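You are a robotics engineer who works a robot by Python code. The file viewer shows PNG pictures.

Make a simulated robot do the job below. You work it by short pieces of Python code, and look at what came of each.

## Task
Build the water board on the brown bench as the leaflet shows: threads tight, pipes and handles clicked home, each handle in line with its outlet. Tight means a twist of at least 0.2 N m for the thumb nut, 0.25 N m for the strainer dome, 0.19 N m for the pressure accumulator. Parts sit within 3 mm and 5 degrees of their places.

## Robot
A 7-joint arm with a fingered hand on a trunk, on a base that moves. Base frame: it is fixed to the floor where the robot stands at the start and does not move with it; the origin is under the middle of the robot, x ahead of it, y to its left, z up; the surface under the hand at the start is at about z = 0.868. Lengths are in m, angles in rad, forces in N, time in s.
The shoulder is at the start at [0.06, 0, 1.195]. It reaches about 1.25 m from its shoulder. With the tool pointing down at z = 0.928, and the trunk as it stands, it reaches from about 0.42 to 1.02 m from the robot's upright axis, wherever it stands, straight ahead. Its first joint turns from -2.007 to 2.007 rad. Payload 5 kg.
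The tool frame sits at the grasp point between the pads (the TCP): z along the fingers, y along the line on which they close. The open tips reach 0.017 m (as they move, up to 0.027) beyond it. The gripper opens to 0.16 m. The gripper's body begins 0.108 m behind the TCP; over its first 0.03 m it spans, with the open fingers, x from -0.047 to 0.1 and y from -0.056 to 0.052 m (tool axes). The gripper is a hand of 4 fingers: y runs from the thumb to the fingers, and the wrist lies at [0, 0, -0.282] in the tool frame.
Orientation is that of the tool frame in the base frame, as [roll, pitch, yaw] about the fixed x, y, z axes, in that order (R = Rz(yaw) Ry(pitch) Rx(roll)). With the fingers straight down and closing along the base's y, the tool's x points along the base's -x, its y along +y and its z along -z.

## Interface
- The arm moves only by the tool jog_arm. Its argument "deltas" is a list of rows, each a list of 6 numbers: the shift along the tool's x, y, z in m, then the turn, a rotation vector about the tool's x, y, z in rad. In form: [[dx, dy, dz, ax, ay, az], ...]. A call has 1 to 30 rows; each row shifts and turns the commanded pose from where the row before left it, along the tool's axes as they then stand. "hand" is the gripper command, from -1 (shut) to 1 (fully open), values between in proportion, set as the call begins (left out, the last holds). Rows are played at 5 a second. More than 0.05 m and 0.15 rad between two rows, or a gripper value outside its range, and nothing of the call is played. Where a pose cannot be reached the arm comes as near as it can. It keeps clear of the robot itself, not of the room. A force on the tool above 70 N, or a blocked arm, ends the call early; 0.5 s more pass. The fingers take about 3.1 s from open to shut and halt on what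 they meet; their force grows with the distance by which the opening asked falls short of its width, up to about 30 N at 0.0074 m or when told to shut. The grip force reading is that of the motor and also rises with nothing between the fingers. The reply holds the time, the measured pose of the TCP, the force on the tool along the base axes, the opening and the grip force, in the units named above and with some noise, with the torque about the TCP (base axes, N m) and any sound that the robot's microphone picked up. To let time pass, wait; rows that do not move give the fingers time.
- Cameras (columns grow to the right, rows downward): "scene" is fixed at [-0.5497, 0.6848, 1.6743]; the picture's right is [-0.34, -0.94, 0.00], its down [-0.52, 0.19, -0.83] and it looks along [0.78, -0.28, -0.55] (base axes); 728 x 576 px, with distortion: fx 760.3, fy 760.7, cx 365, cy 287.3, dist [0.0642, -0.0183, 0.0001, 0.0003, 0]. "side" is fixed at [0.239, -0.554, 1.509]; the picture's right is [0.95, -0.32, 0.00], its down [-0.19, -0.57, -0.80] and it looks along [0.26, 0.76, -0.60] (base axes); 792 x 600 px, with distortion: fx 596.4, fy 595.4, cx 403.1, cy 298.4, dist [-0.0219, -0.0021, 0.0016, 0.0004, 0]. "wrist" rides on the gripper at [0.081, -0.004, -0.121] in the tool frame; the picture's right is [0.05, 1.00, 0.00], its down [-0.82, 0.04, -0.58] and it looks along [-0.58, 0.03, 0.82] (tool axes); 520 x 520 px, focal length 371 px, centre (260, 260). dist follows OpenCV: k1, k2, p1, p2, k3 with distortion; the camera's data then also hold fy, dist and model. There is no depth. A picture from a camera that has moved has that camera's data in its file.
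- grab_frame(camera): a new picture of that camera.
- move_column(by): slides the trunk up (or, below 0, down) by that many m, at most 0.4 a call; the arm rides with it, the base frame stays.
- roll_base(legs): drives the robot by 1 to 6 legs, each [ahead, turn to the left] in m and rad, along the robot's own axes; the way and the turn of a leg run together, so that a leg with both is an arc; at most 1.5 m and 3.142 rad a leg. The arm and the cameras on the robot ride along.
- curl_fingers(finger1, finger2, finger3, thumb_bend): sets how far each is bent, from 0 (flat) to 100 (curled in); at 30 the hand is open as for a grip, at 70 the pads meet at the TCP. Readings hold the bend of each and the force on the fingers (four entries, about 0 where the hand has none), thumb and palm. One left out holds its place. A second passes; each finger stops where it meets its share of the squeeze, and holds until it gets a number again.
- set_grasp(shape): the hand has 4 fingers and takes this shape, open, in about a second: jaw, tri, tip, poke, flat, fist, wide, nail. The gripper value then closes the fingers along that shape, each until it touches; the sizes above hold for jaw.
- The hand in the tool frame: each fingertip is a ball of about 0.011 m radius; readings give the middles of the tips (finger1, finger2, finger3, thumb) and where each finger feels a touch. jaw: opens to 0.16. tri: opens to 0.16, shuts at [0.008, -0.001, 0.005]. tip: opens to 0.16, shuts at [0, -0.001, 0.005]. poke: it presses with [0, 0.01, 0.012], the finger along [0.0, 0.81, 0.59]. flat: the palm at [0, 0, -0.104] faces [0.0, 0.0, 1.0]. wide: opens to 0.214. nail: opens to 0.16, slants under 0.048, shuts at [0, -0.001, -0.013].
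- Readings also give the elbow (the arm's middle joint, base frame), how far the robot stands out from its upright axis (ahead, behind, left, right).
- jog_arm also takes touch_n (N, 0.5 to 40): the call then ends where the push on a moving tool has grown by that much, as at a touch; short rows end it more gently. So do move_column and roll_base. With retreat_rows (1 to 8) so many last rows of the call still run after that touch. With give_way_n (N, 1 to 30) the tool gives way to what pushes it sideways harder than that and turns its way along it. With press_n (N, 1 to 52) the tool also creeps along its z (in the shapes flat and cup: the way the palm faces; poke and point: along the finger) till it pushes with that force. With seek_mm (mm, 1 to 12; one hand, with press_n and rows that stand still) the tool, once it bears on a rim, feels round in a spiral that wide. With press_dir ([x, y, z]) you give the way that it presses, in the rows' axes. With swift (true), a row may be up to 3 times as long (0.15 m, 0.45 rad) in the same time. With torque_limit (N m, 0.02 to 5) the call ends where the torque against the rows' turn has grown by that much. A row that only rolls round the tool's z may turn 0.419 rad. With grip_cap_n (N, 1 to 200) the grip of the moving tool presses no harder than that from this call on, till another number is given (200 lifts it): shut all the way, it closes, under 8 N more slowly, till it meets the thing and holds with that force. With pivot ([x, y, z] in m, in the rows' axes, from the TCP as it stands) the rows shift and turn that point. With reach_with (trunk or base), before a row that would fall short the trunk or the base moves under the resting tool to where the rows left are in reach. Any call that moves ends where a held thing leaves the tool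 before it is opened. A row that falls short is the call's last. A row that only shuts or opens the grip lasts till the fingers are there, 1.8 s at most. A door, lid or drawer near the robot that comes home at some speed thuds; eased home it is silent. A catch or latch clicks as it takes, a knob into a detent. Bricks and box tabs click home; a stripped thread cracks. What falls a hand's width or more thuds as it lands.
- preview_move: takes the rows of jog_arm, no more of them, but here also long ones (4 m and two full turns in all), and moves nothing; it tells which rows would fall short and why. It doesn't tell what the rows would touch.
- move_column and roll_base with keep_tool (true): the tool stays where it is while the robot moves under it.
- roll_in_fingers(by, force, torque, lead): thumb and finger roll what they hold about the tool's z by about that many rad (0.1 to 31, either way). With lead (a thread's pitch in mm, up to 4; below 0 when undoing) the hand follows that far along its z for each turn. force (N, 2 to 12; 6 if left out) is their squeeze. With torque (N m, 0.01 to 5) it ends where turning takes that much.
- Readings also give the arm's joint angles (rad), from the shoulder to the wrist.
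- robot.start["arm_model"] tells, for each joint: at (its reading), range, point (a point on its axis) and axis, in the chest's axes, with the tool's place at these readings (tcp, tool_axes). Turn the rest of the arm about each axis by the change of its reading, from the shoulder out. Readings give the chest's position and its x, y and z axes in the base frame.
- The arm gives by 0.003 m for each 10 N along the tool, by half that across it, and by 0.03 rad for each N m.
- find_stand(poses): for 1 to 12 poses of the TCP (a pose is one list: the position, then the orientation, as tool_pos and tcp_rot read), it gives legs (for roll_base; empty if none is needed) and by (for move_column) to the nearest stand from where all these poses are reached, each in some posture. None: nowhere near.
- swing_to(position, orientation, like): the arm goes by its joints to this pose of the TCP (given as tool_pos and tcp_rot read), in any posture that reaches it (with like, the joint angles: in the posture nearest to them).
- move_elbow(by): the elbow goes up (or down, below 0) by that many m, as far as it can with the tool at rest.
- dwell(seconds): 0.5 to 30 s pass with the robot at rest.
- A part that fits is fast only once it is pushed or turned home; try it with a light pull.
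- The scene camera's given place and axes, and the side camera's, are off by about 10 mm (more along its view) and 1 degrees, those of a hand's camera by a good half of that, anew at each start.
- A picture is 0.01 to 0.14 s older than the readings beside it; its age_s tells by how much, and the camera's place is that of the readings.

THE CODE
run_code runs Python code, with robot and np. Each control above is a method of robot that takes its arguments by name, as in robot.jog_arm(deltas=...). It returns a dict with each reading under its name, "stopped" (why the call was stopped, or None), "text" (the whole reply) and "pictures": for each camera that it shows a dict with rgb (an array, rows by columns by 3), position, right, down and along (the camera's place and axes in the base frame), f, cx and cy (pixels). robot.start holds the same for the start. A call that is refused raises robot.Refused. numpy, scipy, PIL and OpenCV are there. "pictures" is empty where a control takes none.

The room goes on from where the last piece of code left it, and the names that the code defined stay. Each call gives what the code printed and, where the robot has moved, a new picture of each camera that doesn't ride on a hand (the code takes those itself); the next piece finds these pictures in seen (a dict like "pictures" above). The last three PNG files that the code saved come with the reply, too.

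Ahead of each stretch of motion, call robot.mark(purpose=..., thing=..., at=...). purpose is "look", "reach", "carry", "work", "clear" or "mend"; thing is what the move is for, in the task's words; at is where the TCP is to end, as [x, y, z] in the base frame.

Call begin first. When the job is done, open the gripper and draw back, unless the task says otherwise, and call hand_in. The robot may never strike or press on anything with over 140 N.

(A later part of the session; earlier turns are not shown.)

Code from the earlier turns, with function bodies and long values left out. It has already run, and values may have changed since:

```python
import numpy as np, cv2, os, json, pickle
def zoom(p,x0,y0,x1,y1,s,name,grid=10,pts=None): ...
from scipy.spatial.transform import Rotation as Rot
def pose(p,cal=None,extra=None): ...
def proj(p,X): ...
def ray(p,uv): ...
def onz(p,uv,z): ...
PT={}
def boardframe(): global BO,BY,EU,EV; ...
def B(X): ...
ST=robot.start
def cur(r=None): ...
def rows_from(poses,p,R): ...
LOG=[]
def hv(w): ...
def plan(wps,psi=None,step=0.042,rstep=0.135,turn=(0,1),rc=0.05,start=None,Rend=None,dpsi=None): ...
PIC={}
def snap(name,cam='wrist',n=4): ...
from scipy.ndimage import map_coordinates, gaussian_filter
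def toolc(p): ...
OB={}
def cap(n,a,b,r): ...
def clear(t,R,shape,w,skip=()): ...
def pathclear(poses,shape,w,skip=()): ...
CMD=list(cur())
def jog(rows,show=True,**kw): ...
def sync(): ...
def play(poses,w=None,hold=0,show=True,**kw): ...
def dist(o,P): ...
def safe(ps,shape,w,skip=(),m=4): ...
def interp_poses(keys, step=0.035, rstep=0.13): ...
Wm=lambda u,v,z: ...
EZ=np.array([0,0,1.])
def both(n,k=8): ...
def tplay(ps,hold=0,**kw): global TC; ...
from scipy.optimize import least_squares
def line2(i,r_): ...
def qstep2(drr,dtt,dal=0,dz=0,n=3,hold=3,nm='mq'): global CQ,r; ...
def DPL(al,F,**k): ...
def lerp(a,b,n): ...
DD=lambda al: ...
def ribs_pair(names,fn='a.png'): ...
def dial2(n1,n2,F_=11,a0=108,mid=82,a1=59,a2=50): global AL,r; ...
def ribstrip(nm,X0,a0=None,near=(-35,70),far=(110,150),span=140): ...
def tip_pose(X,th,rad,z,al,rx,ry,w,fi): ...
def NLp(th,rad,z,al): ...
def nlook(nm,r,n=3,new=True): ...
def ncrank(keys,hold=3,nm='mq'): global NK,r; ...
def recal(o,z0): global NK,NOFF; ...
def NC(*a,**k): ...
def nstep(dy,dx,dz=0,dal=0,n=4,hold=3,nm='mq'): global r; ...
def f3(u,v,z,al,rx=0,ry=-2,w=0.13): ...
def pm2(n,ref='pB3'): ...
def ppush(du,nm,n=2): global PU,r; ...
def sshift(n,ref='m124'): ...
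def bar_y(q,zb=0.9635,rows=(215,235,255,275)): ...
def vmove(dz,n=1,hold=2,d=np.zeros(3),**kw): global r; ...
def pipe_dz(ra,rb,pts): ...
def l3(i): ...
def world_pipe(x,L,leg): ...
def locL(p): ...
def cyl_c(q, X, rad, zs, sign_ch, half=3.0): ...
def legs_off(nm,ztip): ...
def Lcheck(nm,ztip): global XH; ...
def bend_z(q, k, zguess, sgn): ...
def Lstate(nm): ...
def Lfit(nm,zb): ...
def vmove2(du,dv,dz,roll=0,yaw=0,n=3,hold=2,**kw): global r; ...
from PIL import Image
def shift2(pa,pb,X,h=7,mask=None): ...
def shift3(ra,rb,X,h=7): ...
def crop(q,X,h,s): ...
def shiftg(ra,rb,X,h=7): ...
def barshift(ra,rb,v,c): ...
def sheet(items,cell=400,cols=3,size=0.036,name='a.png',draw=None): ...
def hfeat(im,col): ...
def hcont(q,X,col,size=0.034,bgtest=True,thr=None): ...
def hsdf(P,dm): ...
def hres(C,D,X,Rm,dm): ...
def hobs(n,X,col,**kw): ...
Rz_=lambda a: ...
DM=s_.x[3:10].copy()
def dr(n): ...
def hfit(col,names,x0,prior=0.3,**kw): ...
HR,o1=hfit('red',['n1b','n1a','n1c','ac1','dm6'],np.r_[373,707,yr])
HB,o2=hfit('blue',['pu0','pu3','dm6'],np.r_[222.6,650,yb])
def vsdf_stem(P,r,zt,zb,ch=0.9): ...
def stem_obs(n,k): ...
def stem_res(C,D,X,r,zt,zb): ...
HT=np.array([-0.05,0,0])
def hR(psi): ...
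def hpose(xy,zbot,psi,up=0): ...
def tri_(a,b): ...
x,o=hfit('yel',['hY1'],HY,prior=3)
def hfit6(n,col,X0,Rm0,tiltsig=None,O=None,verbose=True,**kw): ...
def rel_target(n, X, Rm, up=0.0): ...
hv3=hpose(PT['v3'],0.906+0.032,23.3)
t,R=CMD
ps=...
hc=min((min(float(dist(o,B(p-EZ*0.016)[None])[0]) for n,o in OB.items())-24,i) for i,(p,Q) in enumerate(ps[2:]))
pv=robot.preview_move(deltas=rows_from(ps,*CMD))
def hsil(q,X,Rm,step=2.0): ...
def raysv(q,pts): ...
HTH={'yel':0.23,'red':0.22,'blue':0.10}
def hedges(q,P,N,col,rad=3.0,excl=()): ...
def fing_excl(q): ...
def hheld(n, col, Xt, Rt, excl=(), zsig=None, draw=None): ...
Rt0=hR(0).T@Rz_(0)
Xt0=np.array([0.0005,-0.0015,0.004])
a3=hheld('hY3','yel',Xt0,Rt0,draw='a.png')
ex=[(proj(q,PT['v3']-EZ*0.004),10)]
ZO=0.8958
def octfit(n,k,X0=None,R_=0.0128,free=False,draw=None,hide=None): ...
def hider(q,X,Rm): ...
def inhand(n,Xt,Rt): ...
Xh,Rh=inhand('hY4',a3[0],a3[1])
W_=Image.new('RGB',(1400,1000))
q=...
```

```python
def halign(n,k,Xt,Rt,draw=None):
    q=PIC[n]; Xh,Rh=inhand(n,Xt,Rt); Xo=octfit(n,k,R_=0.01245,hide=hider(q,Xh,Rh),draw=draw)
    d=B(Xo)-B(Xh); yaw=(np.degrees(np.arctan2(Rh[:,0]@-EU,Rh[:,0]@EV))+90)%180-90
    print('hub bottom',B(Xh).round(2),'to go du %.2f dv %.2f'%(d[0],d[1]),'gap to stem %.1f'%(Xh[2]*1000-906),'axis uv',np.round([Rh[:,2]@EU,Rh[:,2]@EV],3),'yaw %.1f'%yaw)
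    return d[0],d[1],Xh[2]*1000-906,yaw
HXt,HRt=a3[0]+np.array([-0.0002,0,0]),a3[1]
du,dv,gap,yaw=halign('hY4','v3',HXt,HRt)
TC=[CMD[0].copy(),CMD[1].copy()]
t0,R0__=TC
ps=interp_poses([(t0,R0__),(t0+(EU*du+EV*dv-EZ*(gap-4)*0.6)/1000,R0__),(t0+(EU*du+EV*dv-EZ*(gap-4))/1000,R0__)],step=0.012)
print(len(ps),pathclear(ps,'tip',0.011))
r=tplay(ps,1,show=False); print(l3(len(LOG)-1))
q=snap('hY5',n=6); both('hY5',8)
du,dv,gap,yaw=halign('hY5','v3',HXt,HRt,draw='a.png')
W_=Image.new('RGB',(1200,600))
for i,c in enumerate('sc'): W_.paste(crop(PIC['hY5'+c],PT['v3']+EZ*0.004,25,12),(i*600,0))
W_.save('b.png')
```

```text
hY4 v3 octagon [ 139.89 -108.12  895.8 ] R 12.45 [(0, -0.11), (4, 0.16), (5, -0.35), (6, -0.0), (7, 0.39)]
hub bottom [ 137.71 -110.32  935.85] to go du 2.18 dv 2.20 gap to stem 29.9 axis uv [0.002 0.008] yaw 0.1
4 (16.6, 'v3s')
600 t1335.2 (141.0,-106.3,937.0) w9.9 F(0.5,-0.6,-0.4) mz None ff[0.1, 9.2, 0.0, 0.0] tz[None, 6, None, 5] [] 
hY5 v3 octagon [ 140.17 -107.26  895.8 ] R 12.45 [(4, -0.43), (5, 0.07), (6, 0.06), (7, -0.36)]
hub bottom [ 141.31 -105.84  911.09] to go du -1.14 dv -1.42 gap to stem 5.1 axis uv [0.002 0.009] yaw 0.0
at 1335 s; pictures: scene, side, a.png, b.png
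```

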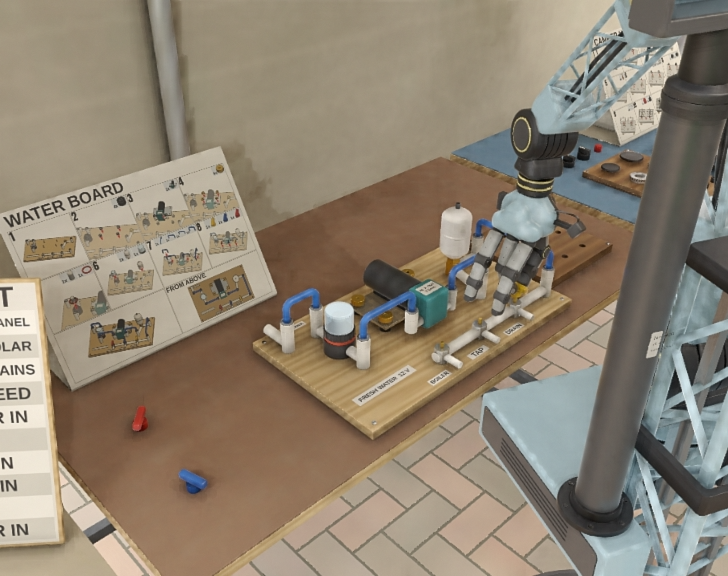

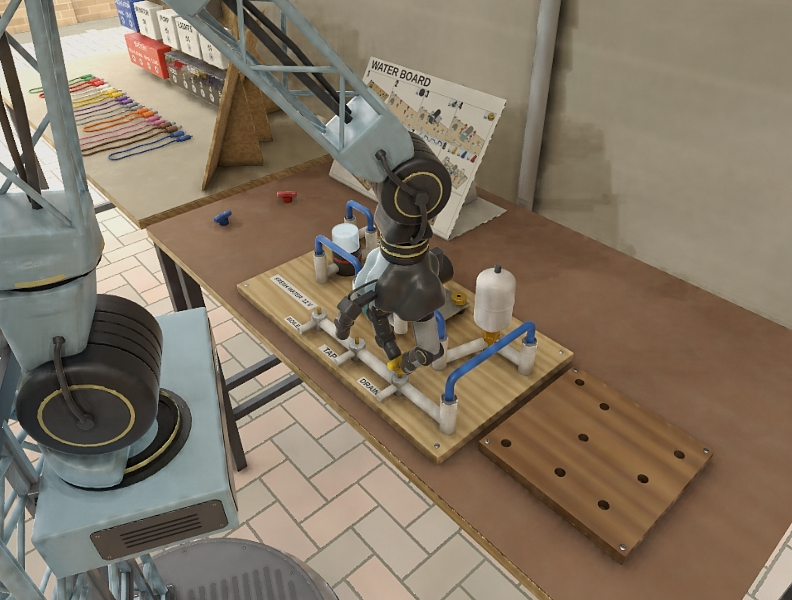

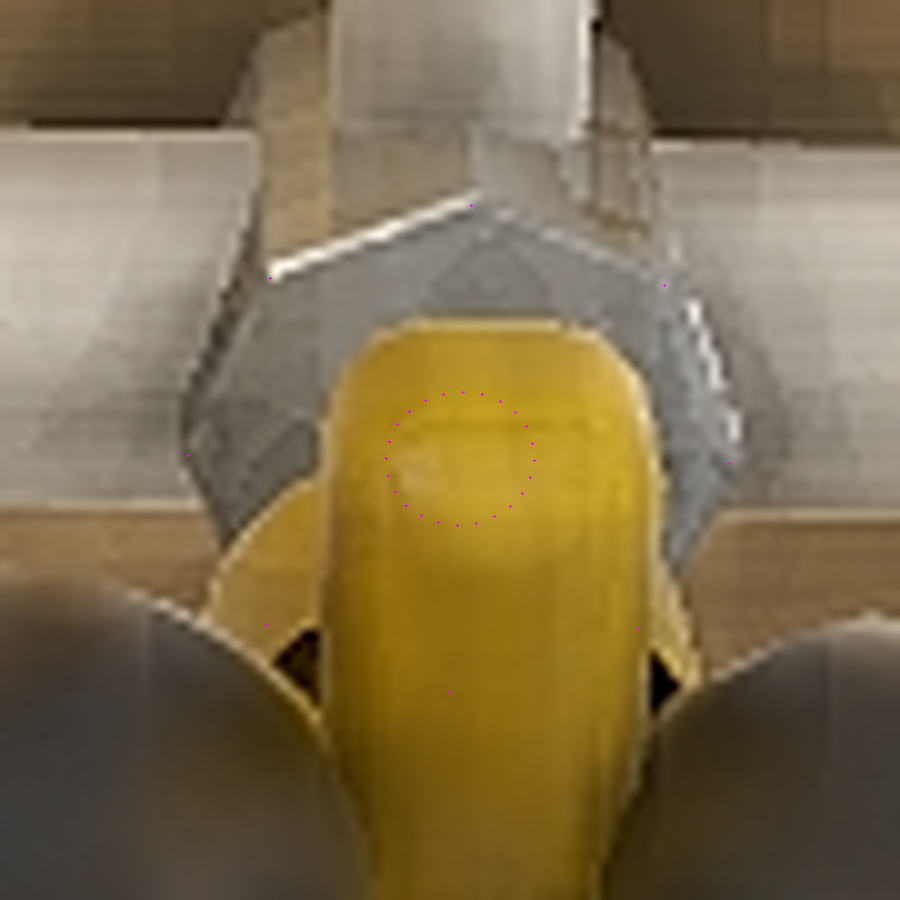

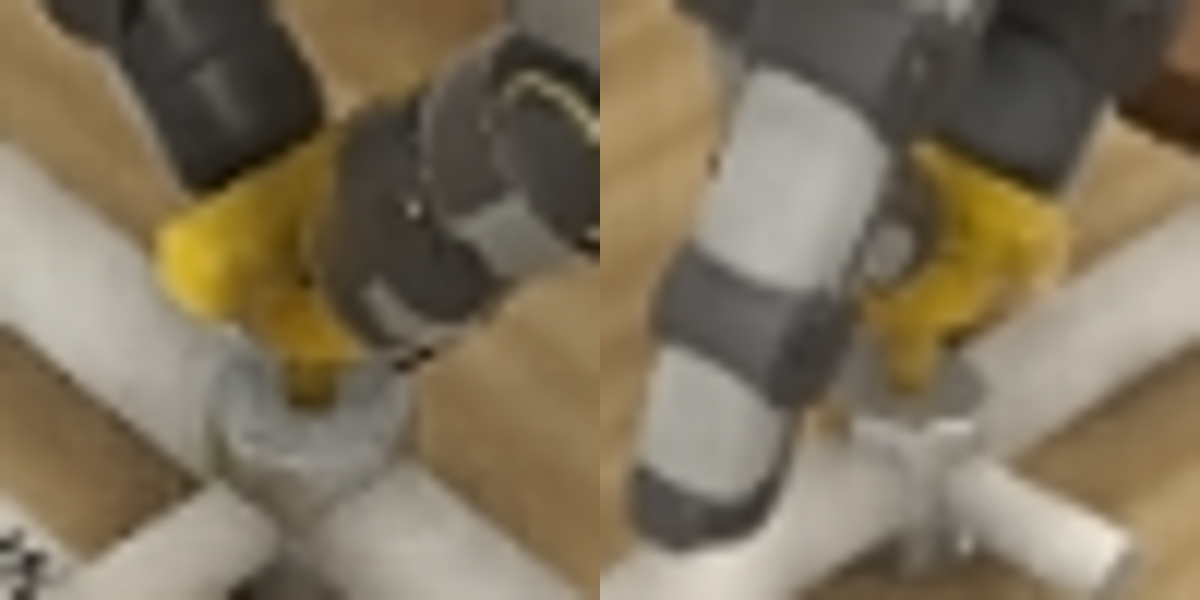

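```python
vmove2(-1.0,-1.2,-3.6,n=2,hold=1)
q=snap('hY6',n=6); both('hY6',8)
du,dv,gap,yaw=halign('hY6','v3',HXt,HRt,draw='a.png')
W_=Image.new('RGB',(1200,600))
for i,c in enumerate('sc'): W_.paste(crop(PIC['hY6'+c],PT['v3']+EZ*0.004,25,12),(i*600,0))
W_.save('b.png')
```

```text
601 t1335.9 (140.1,-107.5,934.4) w9.9 F(-0.4,0.4,-1.5) mz None ff[0.0, 9.3, 0.0, 0.1] tz[None, 6, None, 5] []  [0.02, -0.02, 0.01]
hY6 v3 octagon [ 139.99 -106.95  895.8 ] R 12.45 [(4, -0.42), (5, 0.06), (6, 0.07), (7, -0.48)]
hub bottom [ 140.74 -106.15  909.  ] to go du -0.75 dv -0.81 gap to stem 3.0 axis uv [0.001 0.007] yaw -0.0
at 1336 s; pictures: scene, side, a.png, b.png
```

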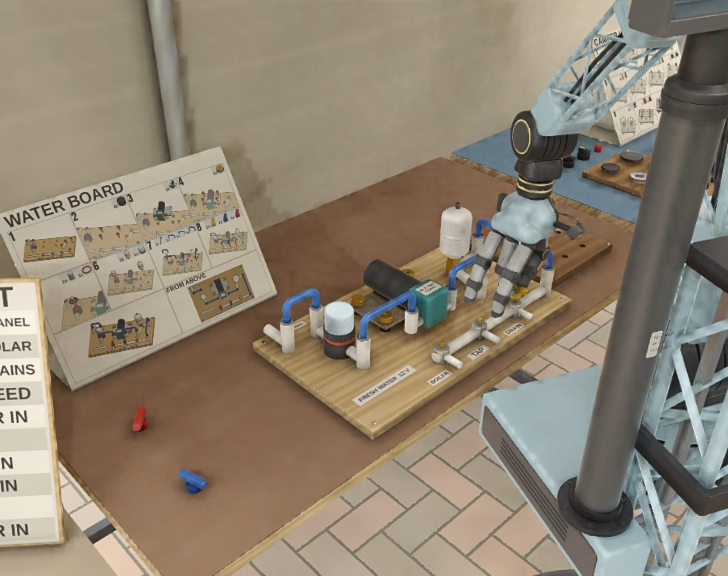

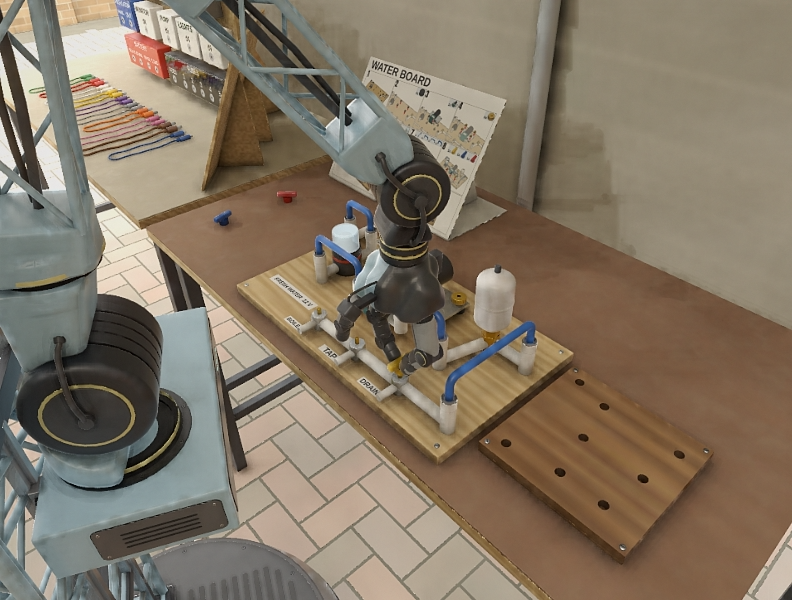

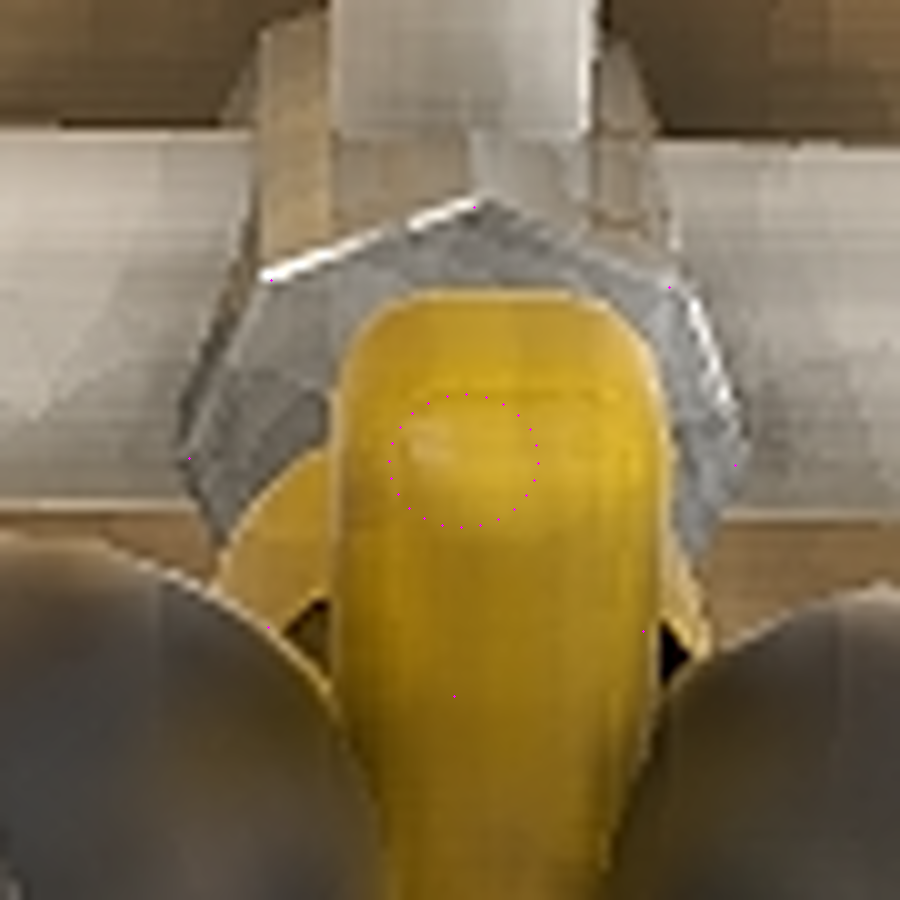

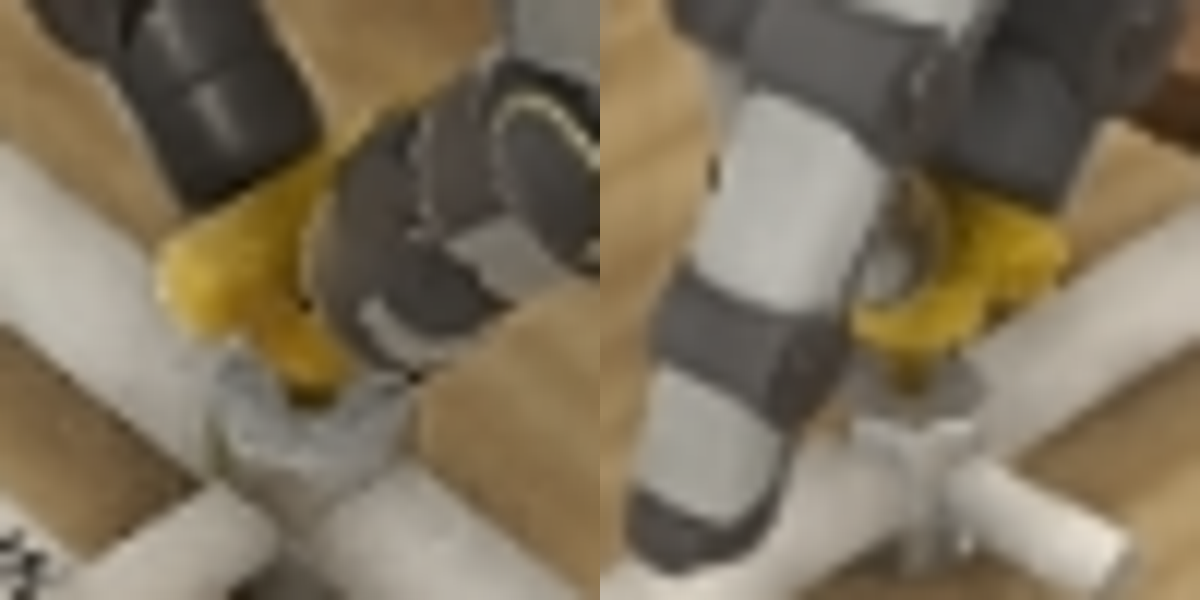

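```python
def gmove(keys,touch,**kw):
    # keys: list of (du,dv,dz) steps in mm; guarded
    global TC,r
    t,R=TC; ps=[]
    for du_,dv_,dz_ in keys: t=t+(EU*du_+EV*dv_+EZ*dz_)/1000; ps.append((t,R))
    r=jog(rows_from(ps,*TC),show=False,touch_n=touch,**kw); print(l3(len(LOG)-1),r['ft_torque'],r['stopped'])
    if r['stopped']: sync(); TC=[CMD[0].copy(),CMD[1].copy()]
    else: TC=list(ps[-1])
robot.mark(purpose='work',thing='yellow handle',at=[round(float(a),4) for a in hpose(PT['v3'],0.896,23.3)[0]])
gmove([(-0.7,-0.6,-1.2)]+[(0,0,-1.5)]*3+[(0,0,-2.0)]*4,3.0)
q=snap('hY7',n=6); both('hY7',8)
du,dv,gap,yaw=halign('hY7','v3',HXt,HRt)
def hview(n,k,Xt,Rt):
    q=PIC[n]; X_,R_=inhand(n,Xt,Rt); P,N=hsil(q,X_,R_,3); zoom(q,205,165,315,310,7,'a.png',grid=10,pts=P)
    W_=Image.new('RGB',(1200,600))
    for i,c in enumerate('sc'): W_.paste(crop(PIC[n+c],PT[k]+EZ*0.004,25,12),(i*600,0))
    W_.save('b.png')
hview('hY7','v3',HXt,HRt)
```

```text
602 t1338.3 (139.1,-107.8,922.2) w10.0 F(0.8,-0.8,-1.2) mz None ff[0.0, 9.6, 0.0, 0.0] tz[None, 8, None, 4] ['heard: snap'] stopped in row 8: the force on [0.03, 0.04, 0.0] stopped in row 8: the force on the tool changed by as much as was asked; the commanded pose now lies on the row's line, as far along as the tool got
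Traceback (most recent call last):
  File "code643", line 12, in <module>
    du,dv,gap,yaw=halign('hY7','v3',HXt,HRt)
                  ~~~~~~^^^^^^^^^^^^^^^^^^^^
  File "code641", line 2, in halign
    q=PIC[n]; Xh,Rh=inhand(n,Xt,Rt); Xo=octfit(n,k,R_=0.01245,hide=hider(q,Xh,Rh),draw=draw)
                                        ~~~~~~^^^^^^^^^^^^^^^^^^^^^^^^^^^^^^^^^^^^^^^^^^^^^^
  File "code640", line 15, in octfit
    s=least_squares(lambda x:A@x-b_,np.zeros(A.shape[1]),loss='soft_l1',f_scale=0.15); X=X+(s.x[0]*EU+s.x[1]*EV)/1000
                                             ~~~~~~~^^^
IndexError: tuple index out of range
at 1338 s; pictures: scene, side
```

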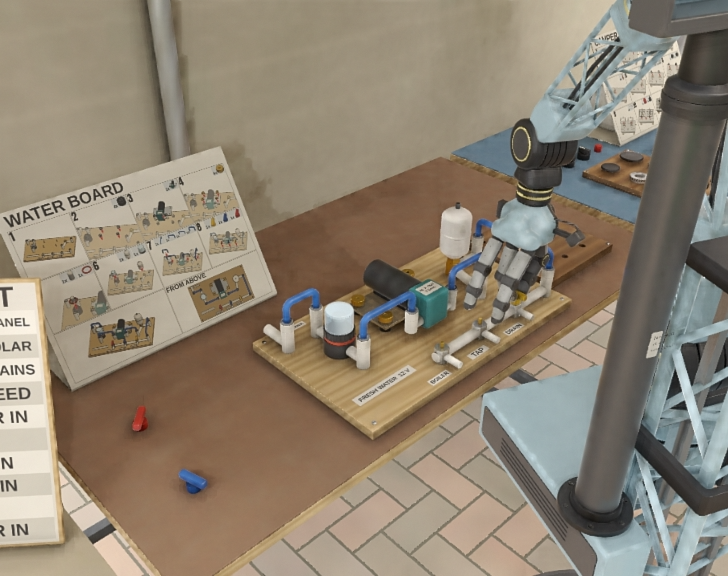

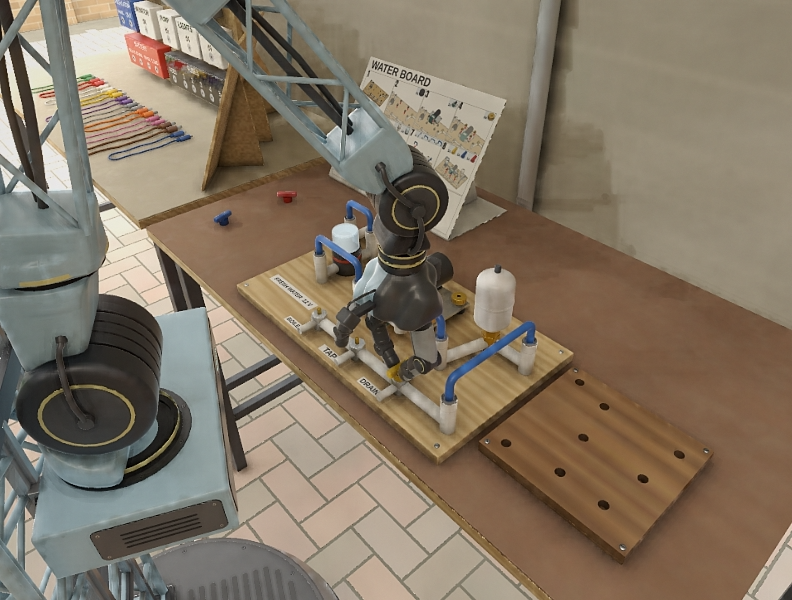

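```python
def hview(n,k,Xt,Rt):
    q=PIC[n]; X_,R_=inhand(n,Xt,Rt); P,N=hsil(q,X_,R_,3); zoom(q,205,165,315,310,7,'a.png',grid=10,pts=P)
    print('hub bottom if unslipped',B(X_).round(2))
    W_=Image.new('RGB',(1200,600))
    for i,c in enumerate('sc'): W_.paste(crop(PIC[n+c],PT[k]+EZ*0.004,25,12),(i*600,0))
    W_.save('b.png')
hview('hY7','v3',HXt,HRt); print(ST['touch'],ST['fingertips'])
```

```text
hub bottom if unslipped [ 139.23 -107.45  893.97]
[None, [0.0008, 0.007, 0.0078], None, [0.0004, -0.007, 0.0035]] [[0.0296, 0.0943, 0.0036], [-0.0006, 0.0128, 0.0064], [-0.0305, 0.0938, 0.0043], [-0.0002, -0.017, 0.003]]
at 1338 s; pictures: a.png, b.png
```

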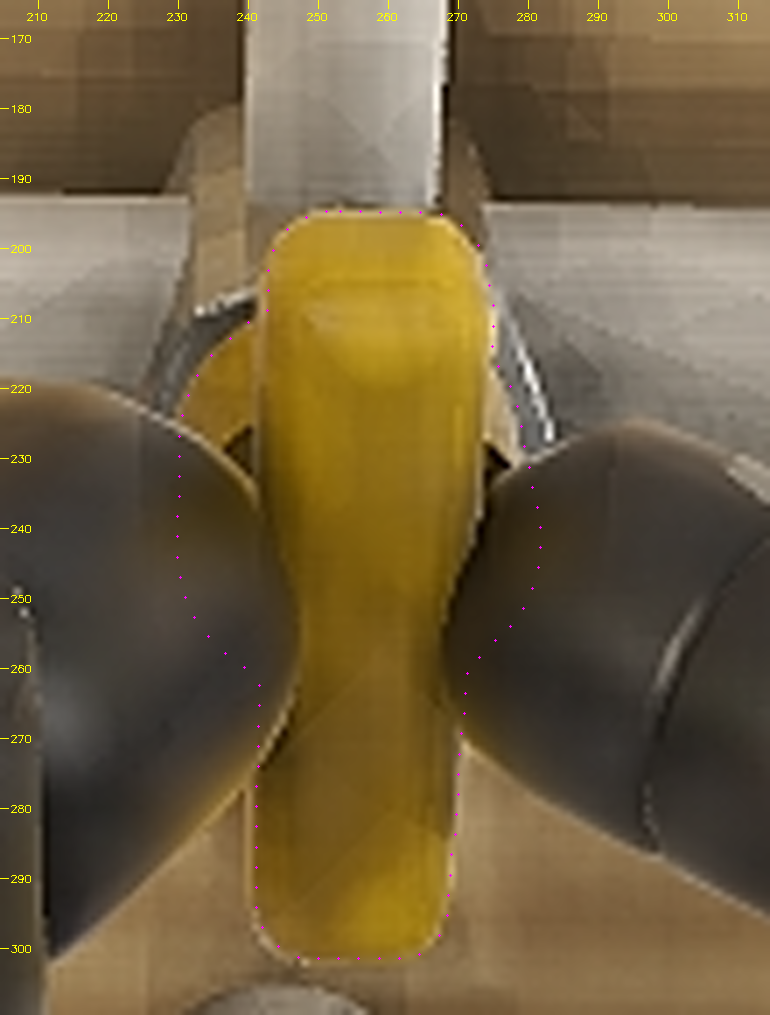

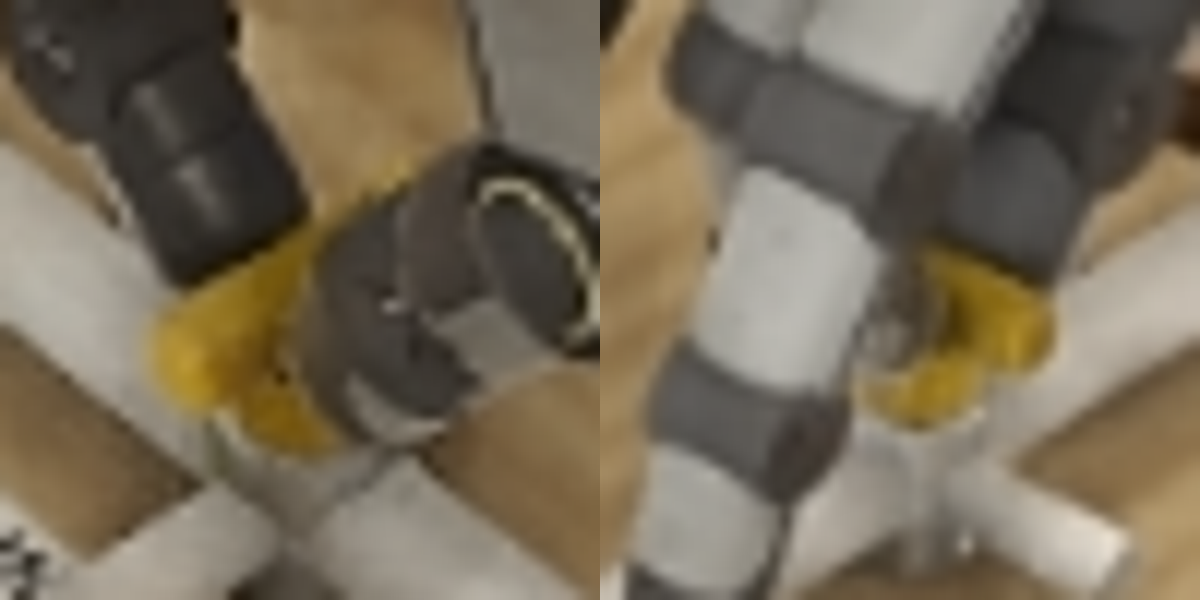

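```python
vmove2(0,0,-3.5,n=2,hold=2,grip_cap_n=13)
q=snap('hY8',n=6); both('hY8',8)
def yshift(ra,rb,X,col,h=5):
    A=[];b=[]; wv={'yel':np.array([0.5,0.5,-1.0]),'red':np.array([1,-1.0,0]),'blue':np.array([-1,0,1.0])}[col]
    for c in 'sc':
        pa=PIC[ra+c]; pb=PIC[rb+c]; uv=proj(pa,X); g=np.mgrid[-h:h+1,-h:h+1]; yy=g[0].ravel()+uv[1]; xx=g[1].ravel()+uv[0]
        f=lambda q: gaussian_filter(q['rgb'].astype(float)@wv,0.7); A_=f(pa); B_=f(pb); a=map_coordinates(A_,[yy,xx],order=3)
        d=least_squares(lambda p: map_coordinates(B_,[yy+p[1],xx+p[0]],order=3)*p[2]+p[3]-a,[0,0,1,0],loss='soft_l1',f_scale=4).x[:2]
        A.append(np.array([proj(pa,X+e*0.001)-proj(pa,X) for e in (EU,EV,EZ)]).T); b.append(d)
    A=np.vstack(A); b=np.concatenate(b); x=np.linalg.lstsq(A,b,rcond=None)[0]; return x.round(2),round(float(np.linalg.norm(A@x-b)),2)
XE=lambda k: np.r_[PT[k][:2],0.914]-EV*0.020
print(yshift('hY7','hY8',XE('v3'),'yel'))
```

```text
603 t1339.1 (139.1,-107.8,921.9) w10.1 F(-0.7,-0.6,6.1) mz 5.48 ff[0.1, 13.0, 0.0, 0.0] tz[None, 9, None, 4] []  [0.08, 0.0, 0.03]
(array([ 0.16,  0.12, -0.11]), 0.06)
at 1339 s; pictures: scene, side
```

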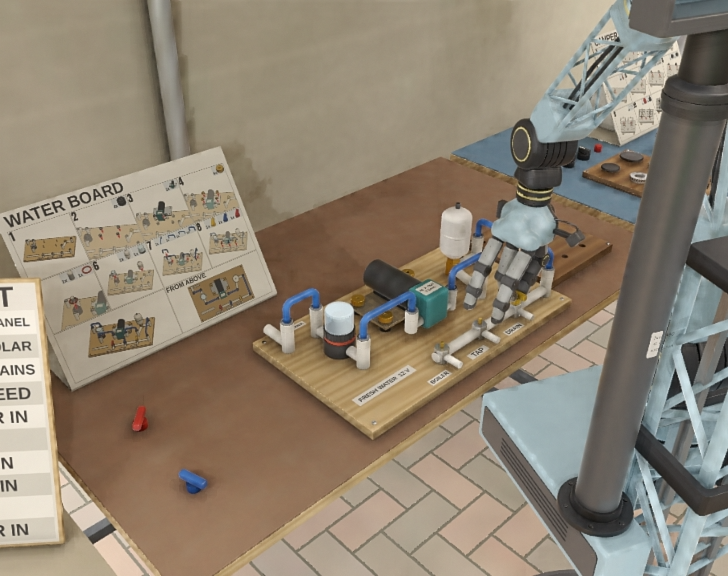

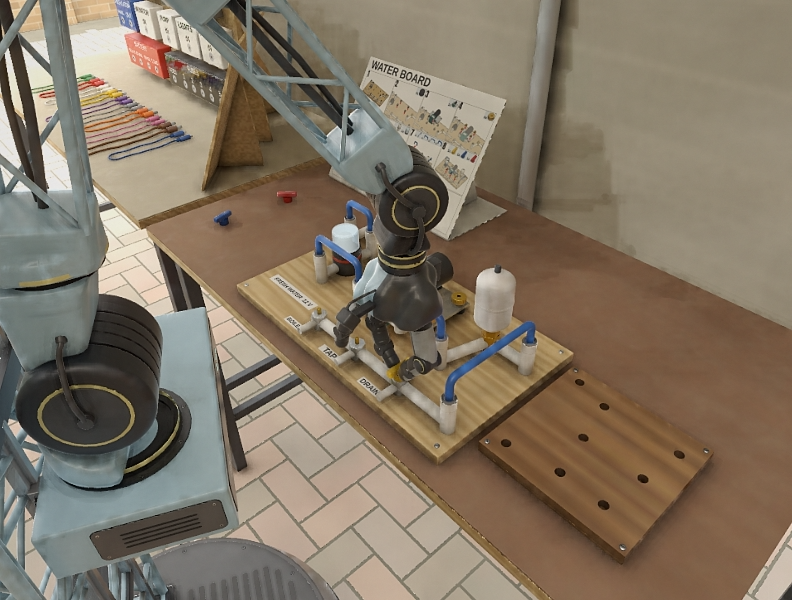

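```python
vmove2(0,0,-2.0,n=1,hold=2)
both('hY9',8); print(yshift('hY7','hY9',XE('v3'),'yel'))
Fz=ST['mean force'][2]
vmove2(0,0,(Fz+3.5)/2.4,n=2,hold=3)
both('hY10',8); print(yshift('hY7','hY10',XE('v3'),'yel'))
```

```text
604 t1339.8 (139.2,-107.9,921.7) w10.2 F(0.1,-0.4,13.7) mz 12.12 ff[0.0, 16.2, 0.0, 0.1] tz[None, 12, None, 5] []  [0.14, 0.06, 0.01]
(array([ 0.21,  0.08, -0.23]), 0.01)
605 t1340.9 (138.7,-108.6,923.1) w8.8 F(0.2,0.2,-4.0) mz -3.76 ff[0.0, 9.9, 0.0, 0.0] tz[None, 6, None, 4] []  [0.05, -0.02, -0.01]
(array([-0.26, -0.28,  0.14]), 0.1)
at 1341 s; pictures: scene, side
```

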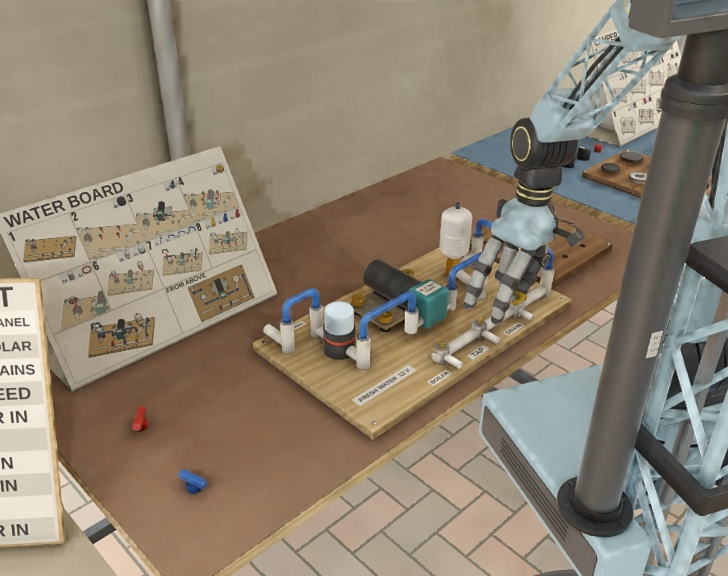

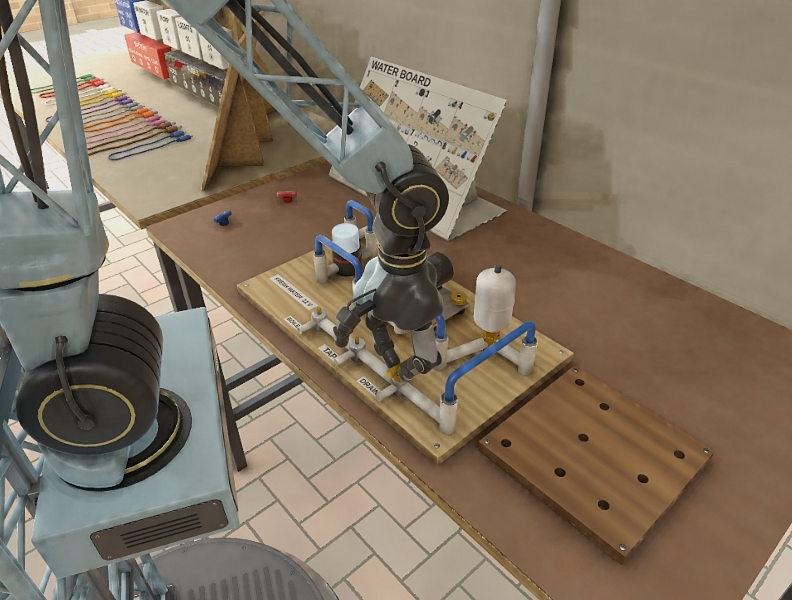

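```python
robot.mark(purpose='clear',thing='yellow handle',at=[round(float(a),4) for a in cur()[0]+EZ*0.05])
vmove2(0,0,-1.0,n=1,hold=5,hand=hv(0.03))
q=snap('hY11',n=6); both('hY11',8); print(yshift('hY7','hY11',XE('v3'),'yel'))
Image.fromarray(q['rgb'][130:390,130:390]).resize((1040,1040),Image.LANCZOS).save('a.png')
qs,qc=PIC['hY0s'],PIC['hY0c']
for nm,q_,uv in [('easel foot',qs,(205,189)),('easel foot2',qs,(262,165)),('bench corner',qs,(146,230)),('bench left edge',qs,(330,157)),('sign foot',qc,(58,545)),('sign top',qc,(38,280)),('bench edge',qc,(62,475)),('bench edge2',qc,(120,570))]:
    X_=onz(q_,np.array(uv,float),0.85); print(nm,X_.round(3),B(X_).round())
gB=hpose(HB[:2]/1000,0.850,np.degrees(HB[2])); gR=hpose(HR[:2]/1000,0.850,np.degrees(HR[2]))
for g,k in ((gB,'blue'),(gR,'red')):
    print(k,B(g[0]).round(),[clear(g[0]+EZ*z,g[1],'tip',0.03,skip=(k,)) for z in (0,0.02,0.05,0.1,0.19)],'idle tips',B(g[0]+g[1]@np.array([0.03,0.135,-0.01])).round(),B(g[0]+g[1]@np.array([-0.03,0.135,-0.01])).round())
```

```text
606 t1342.6 (138.7,-108.5,923.4) w30.3 F(-0.3,0.3,0.7) mz -0.03 ff[0.0, 0.0, 0.0, 0.0] tz[] []  [0.0, -0.01, -0.01]
(array([-0.2 ,  0.3 , -0.15]), 0.05)
easel foot [0.196 0.837 0.85 ] [-693.    2.  850.]
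easel foot2 [0.347 0.928 0.85 ] [-716.  176.  850.]
bench corner [0.06 0.68 0.85] [-603. -185.  850.]
bench left edge [0.526 0.916 0.85 ] [-635.  336.  850.]
sign foot [0.189 0.835 0.85 ] [-693.   -6.  850.]
sign top [0.872 0.852 0.85 ] [-439.  628.  850.]
bench edge [0.313 0.826 0.85 ] [-636.  105.  850.]
bench edge2 [0.121 0.763 0.85 ] [-655.  -96.  850.]
blue [-515.  -45.  876.] [(119.3, 'red'), (120.7, 'red'), (128.0, 'red'), (151.4, 'red'), (215.4, 'red')] idle tips [-636. -111.  893.] [-652.  -53.  893.]
red [-505.  118.  876.] [(56.6, 'leafbase'), (66.1, 'leafbase'), (80.8, 'leaflet'), (104.0, 'leaflet'), (146.6, 'leaflet')] idle tips [-625.  184.  893.] [-586.  229.  893.]
at 1343 s; pictures: scene, side, a.png
```

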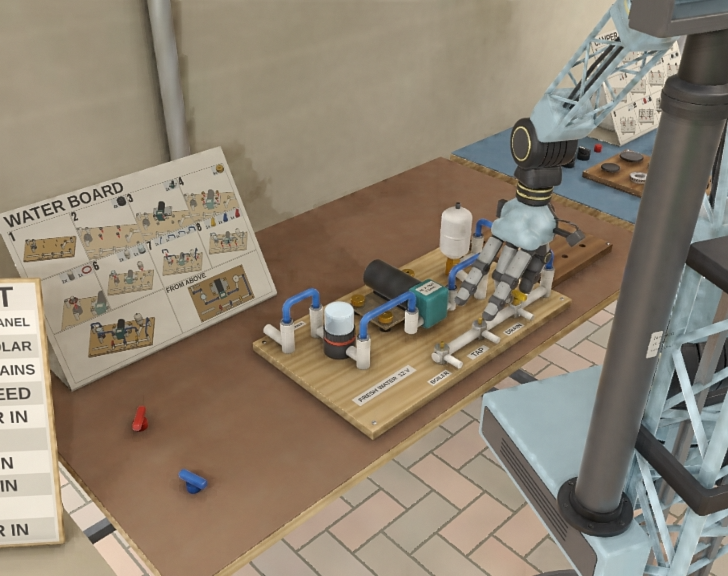

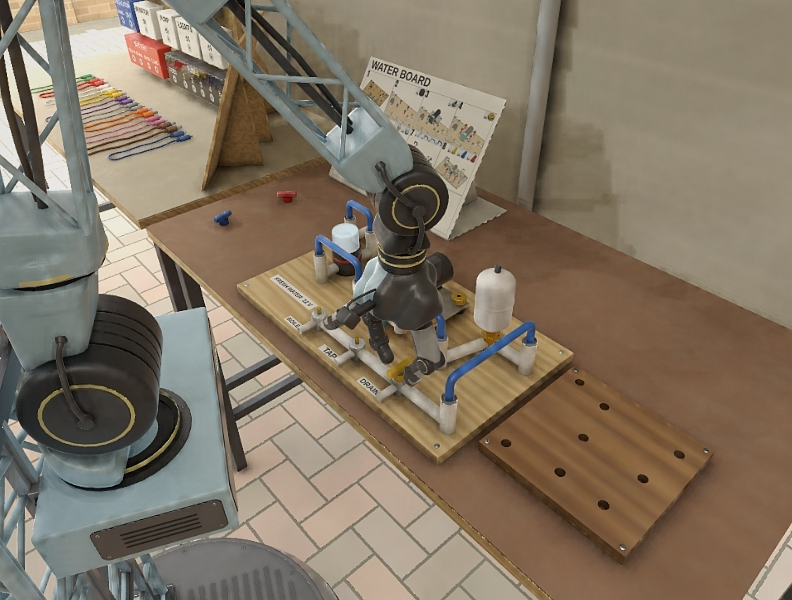

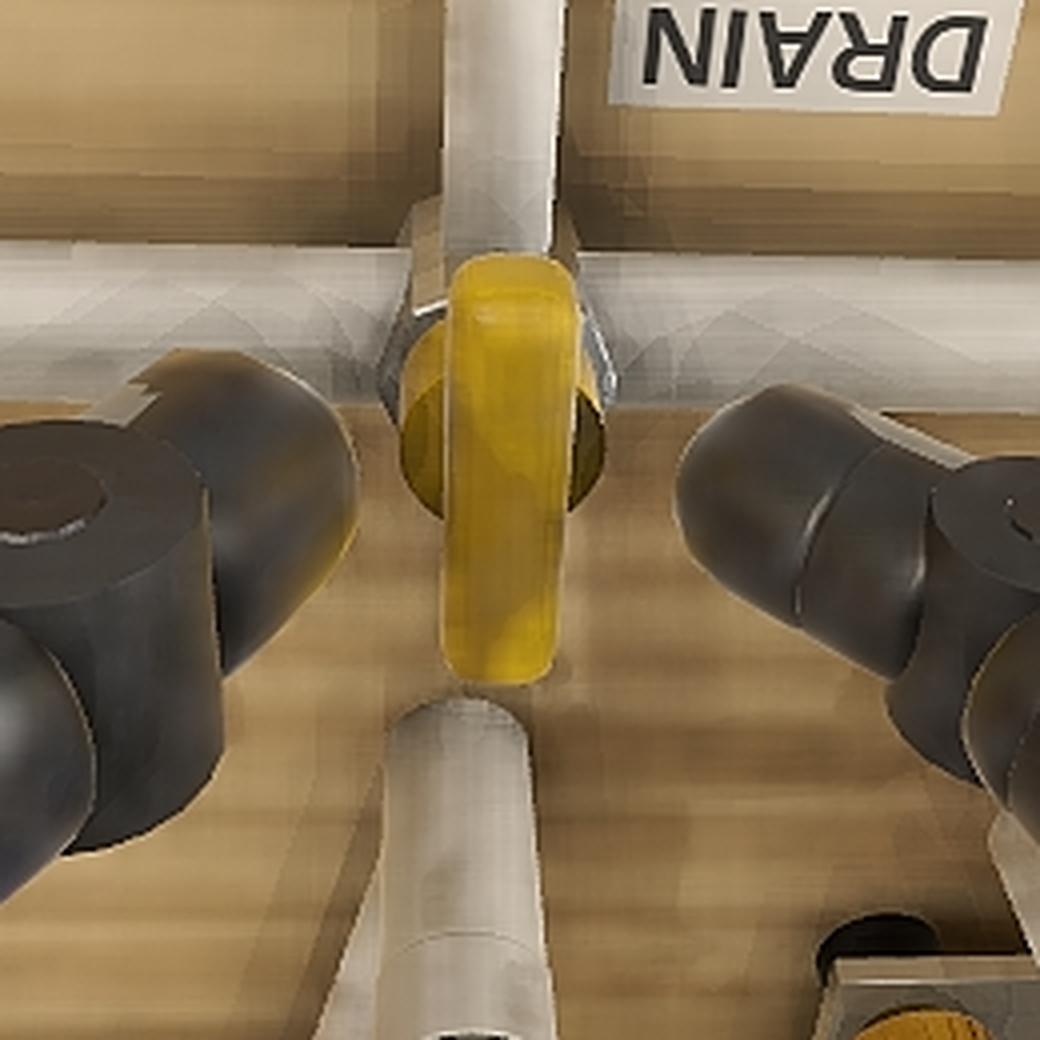

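```python
print(OB['head'],OB['red'])
def add_handle(k):
    b_=B(PT[k]); cap('h'+k,np.r_[b_[0],b_[1]-18,914],np.r_[b_[0],b_[1]+18,914],7); OB['hub'+k]=('cyl',b_[:2],10.5,908.5)
add_handle('v3'); cap('easel',np.array([-700,0,850.]),np.array([-700,130,1300.]),15); cap('easel2',np.array([-710,90,850.]),np.array([-710,150,1200.]),25)
sync(); t,R=CMD
ps=plan([t+EZ*0.055,Wm(-300,-105,0.985),gB[0]+EZ*0.085,gB[0]+EZ*0.045],psi=np.degrees(HB[2]),Rend=HT,turn=(0.35,0.92),start=tuple(CMD),step=0.045,rc=0.045)
print(len(ps),pathclear(ps[:3],'tip',0.03),pathclear(ps,'tip',0.03,skip=('hv3','hubv3')))
safe(ps,'tip',0.03,m=5)
pv=robot.preview_move(deltas=rows_from(ps,*CMD)); print(pv['text'][:100]); assert pv['text'].startswith('every')
robot.mark(purpose='reach',thing='blue handle',at=[round(float(a),4) for a in gB[0]])
play(ps,hold=1,show=False); print(l3(len(LOG)-1))
q=snap('hB1',n=5); both('hB1',6); Image.fromarray(q['rgb']).resize((1040,1040),Image.LANCZOS).save('a.png')
x,o=hfit('blue',['hB1'],HB,prior=3); print(x-HB)
X,Rm,O=hfit6('hB1','blue',np.r_[x[:2]/1000,0.85],Rz_(x[2]),tiltsig=0.001)
```

```text
('box', array([-31., -44., 884.]), array([ 31.,   6., 947.])) ('cap', array([-489.2373,  132.8182,  868.7504]), array([-518.314 ,   99.8918,  870.5927]), 7)
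18 (7.5, 'hv3') (15.3, 'v3s')
clearance (7.5, 'hv3')
would fall short: row 16 (row 16: the arm would meet the robot's body; short by 0.044 m and 0.035 ra
Traceback (most recent call last):
  File "code648", line 9, in <module>
    pv=robot.preview_move(deltas=rows_from(ps,*CMD)); print(pv['text'][:100]); assert pv['text'].startswith('every')
                                                                                      ~~~~~~~~~~~~~~~~~~~~~^^^^^^^^^
AssertionError
at 1343 s; pictures: scene, side
```

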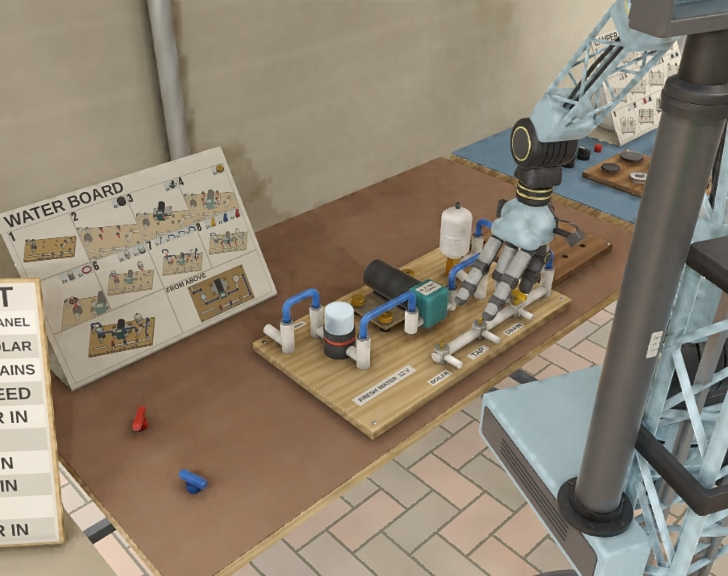

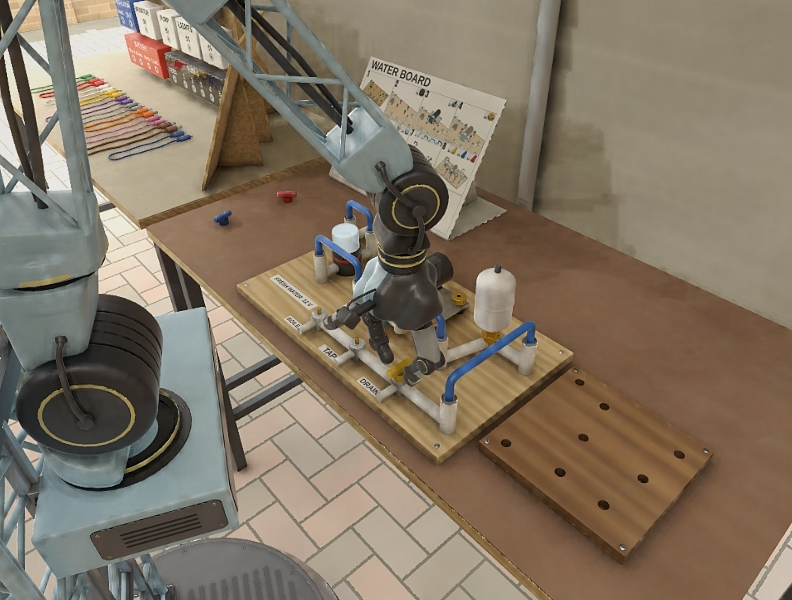

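```python
print(pv['text']); print(ST['joint angles'],ST['elbow'])
def tryp(ps):
    pv=robot.preview_move(deltas=rows_from(ps,*CMD)); return pv['text'].split('\n')[0][:330]
for wps,step in [([t+EZ*0.055,Wm(-300,-105,0.985),gB[0]+EZ*0.085,gB[0]+EZ*0.045],0.036),
            ([t+EZ*0.07,Wm(-100,-90,1.02),Wm(-330,-30,1.02),gB[0]+EZ*0.09,gB[0]+EZ*0.045],0.045),
            ([t+EZ*0.055,Wm(-300,-105,0.965),gB[0]+EZ*0.045],0.042),
            ([t+EZ*0.07,Wm(-100,-70,1.03),Wm(-380,20,1.02),gB[0]+EZ*0.045],0.042)]:
    ps=plan(wps,psi=np.degrees(HB[2]),Rend=HT,turn=(0.35,0.92),start=tuple(CMD),step=step,rc=0.045)
    print(len(ps),pathclear(ps,'tip',0.03,skip=('hv3','hubv3')),tryp(ps),'|',tryp(ps+[(gB[0]+EZ*0.02,gB[1]),gB]))
```

```text
would fall short: row 16 (row 16: the arm would meet the robot's body; short by 0.044 m and 0.035 rad; another posture of the arm reaches the last pose; with reach_with the robot looks for a place from which the rows are in reach)
fingertips at the last pose, as now bent (base frame): [[0.124, 0.729, 0.94], [0.208, 0.674, 0.917], [0.17, 0.767, 0.94], [0.242, 0.633, 0.916]]
[0.068, 0.028, 0.112, 2.466, 0.075, 0.663, -1.991] [0.1183, 0.0029, 1.544]
22 (14.6, 'v3s') would fall short: row 19 (row 19: the arm would meet the robot's body; short by 0.023 m and 0.017 rad; another posture of the arm reaches the last pose; with reach_with the robot looks for a place from which the rows are in reach) | would fall short: row 19 (row 19: the arm would meet the robot's body; short by 0.023 m and 0.017 rad; another posture of the arm reaches the last pose; with reach_with the robot looks for a place from which the rows are in reach)
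18 (15.7, 'v3s') would fall short: row 15 (row 15: the arm would meet the robot's body; short by 0.011 m and 0.0 rad; another posture of the arm reaches the last pose; with reach_with the robot looks for a place from which the rows are in reach) | would fall short: row 15 (row 15: the arm would meet the robot's body; short by 0.011 m and 0.0 rad; another posture of the arm reaches the last pose; with reach_with the robot looks for a place from which the rows are in reach)
18 (15.2, 'v3s') would fall short: row 16 (row 16: the arm would meet the robot's body; short by 0.032 m and 0.017 rad; another posture of the arm reaches the last pose; with reach_with the robot looks for a place from which the rows are in reach) | would fall short: row 16 (row 16: the arm would meet the robot's body; short by 0.032 m and 0.017 rad; another posture of the arm reaches the last pose; with reach_with the robot looks for a place from which the rows are in reach)
20 (15.3, 'v3s') would fall short: row 18 (row 18: the arm would meet the robot's body; short by 0.01 m and 0.0 rad; another posture of the arm reaches the last pose; with reach_with the robot looks for a place from which the rows are in reach) | would fall short: row 18 (row 18: the arm would meet the robot's body; short by 0.01 m and 0.0 rad; another posture of the arm reaches the last pose; with reach_with the robot looks for a place from which the rows are in reach)
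at 1343 s; pictures: scene, side
```

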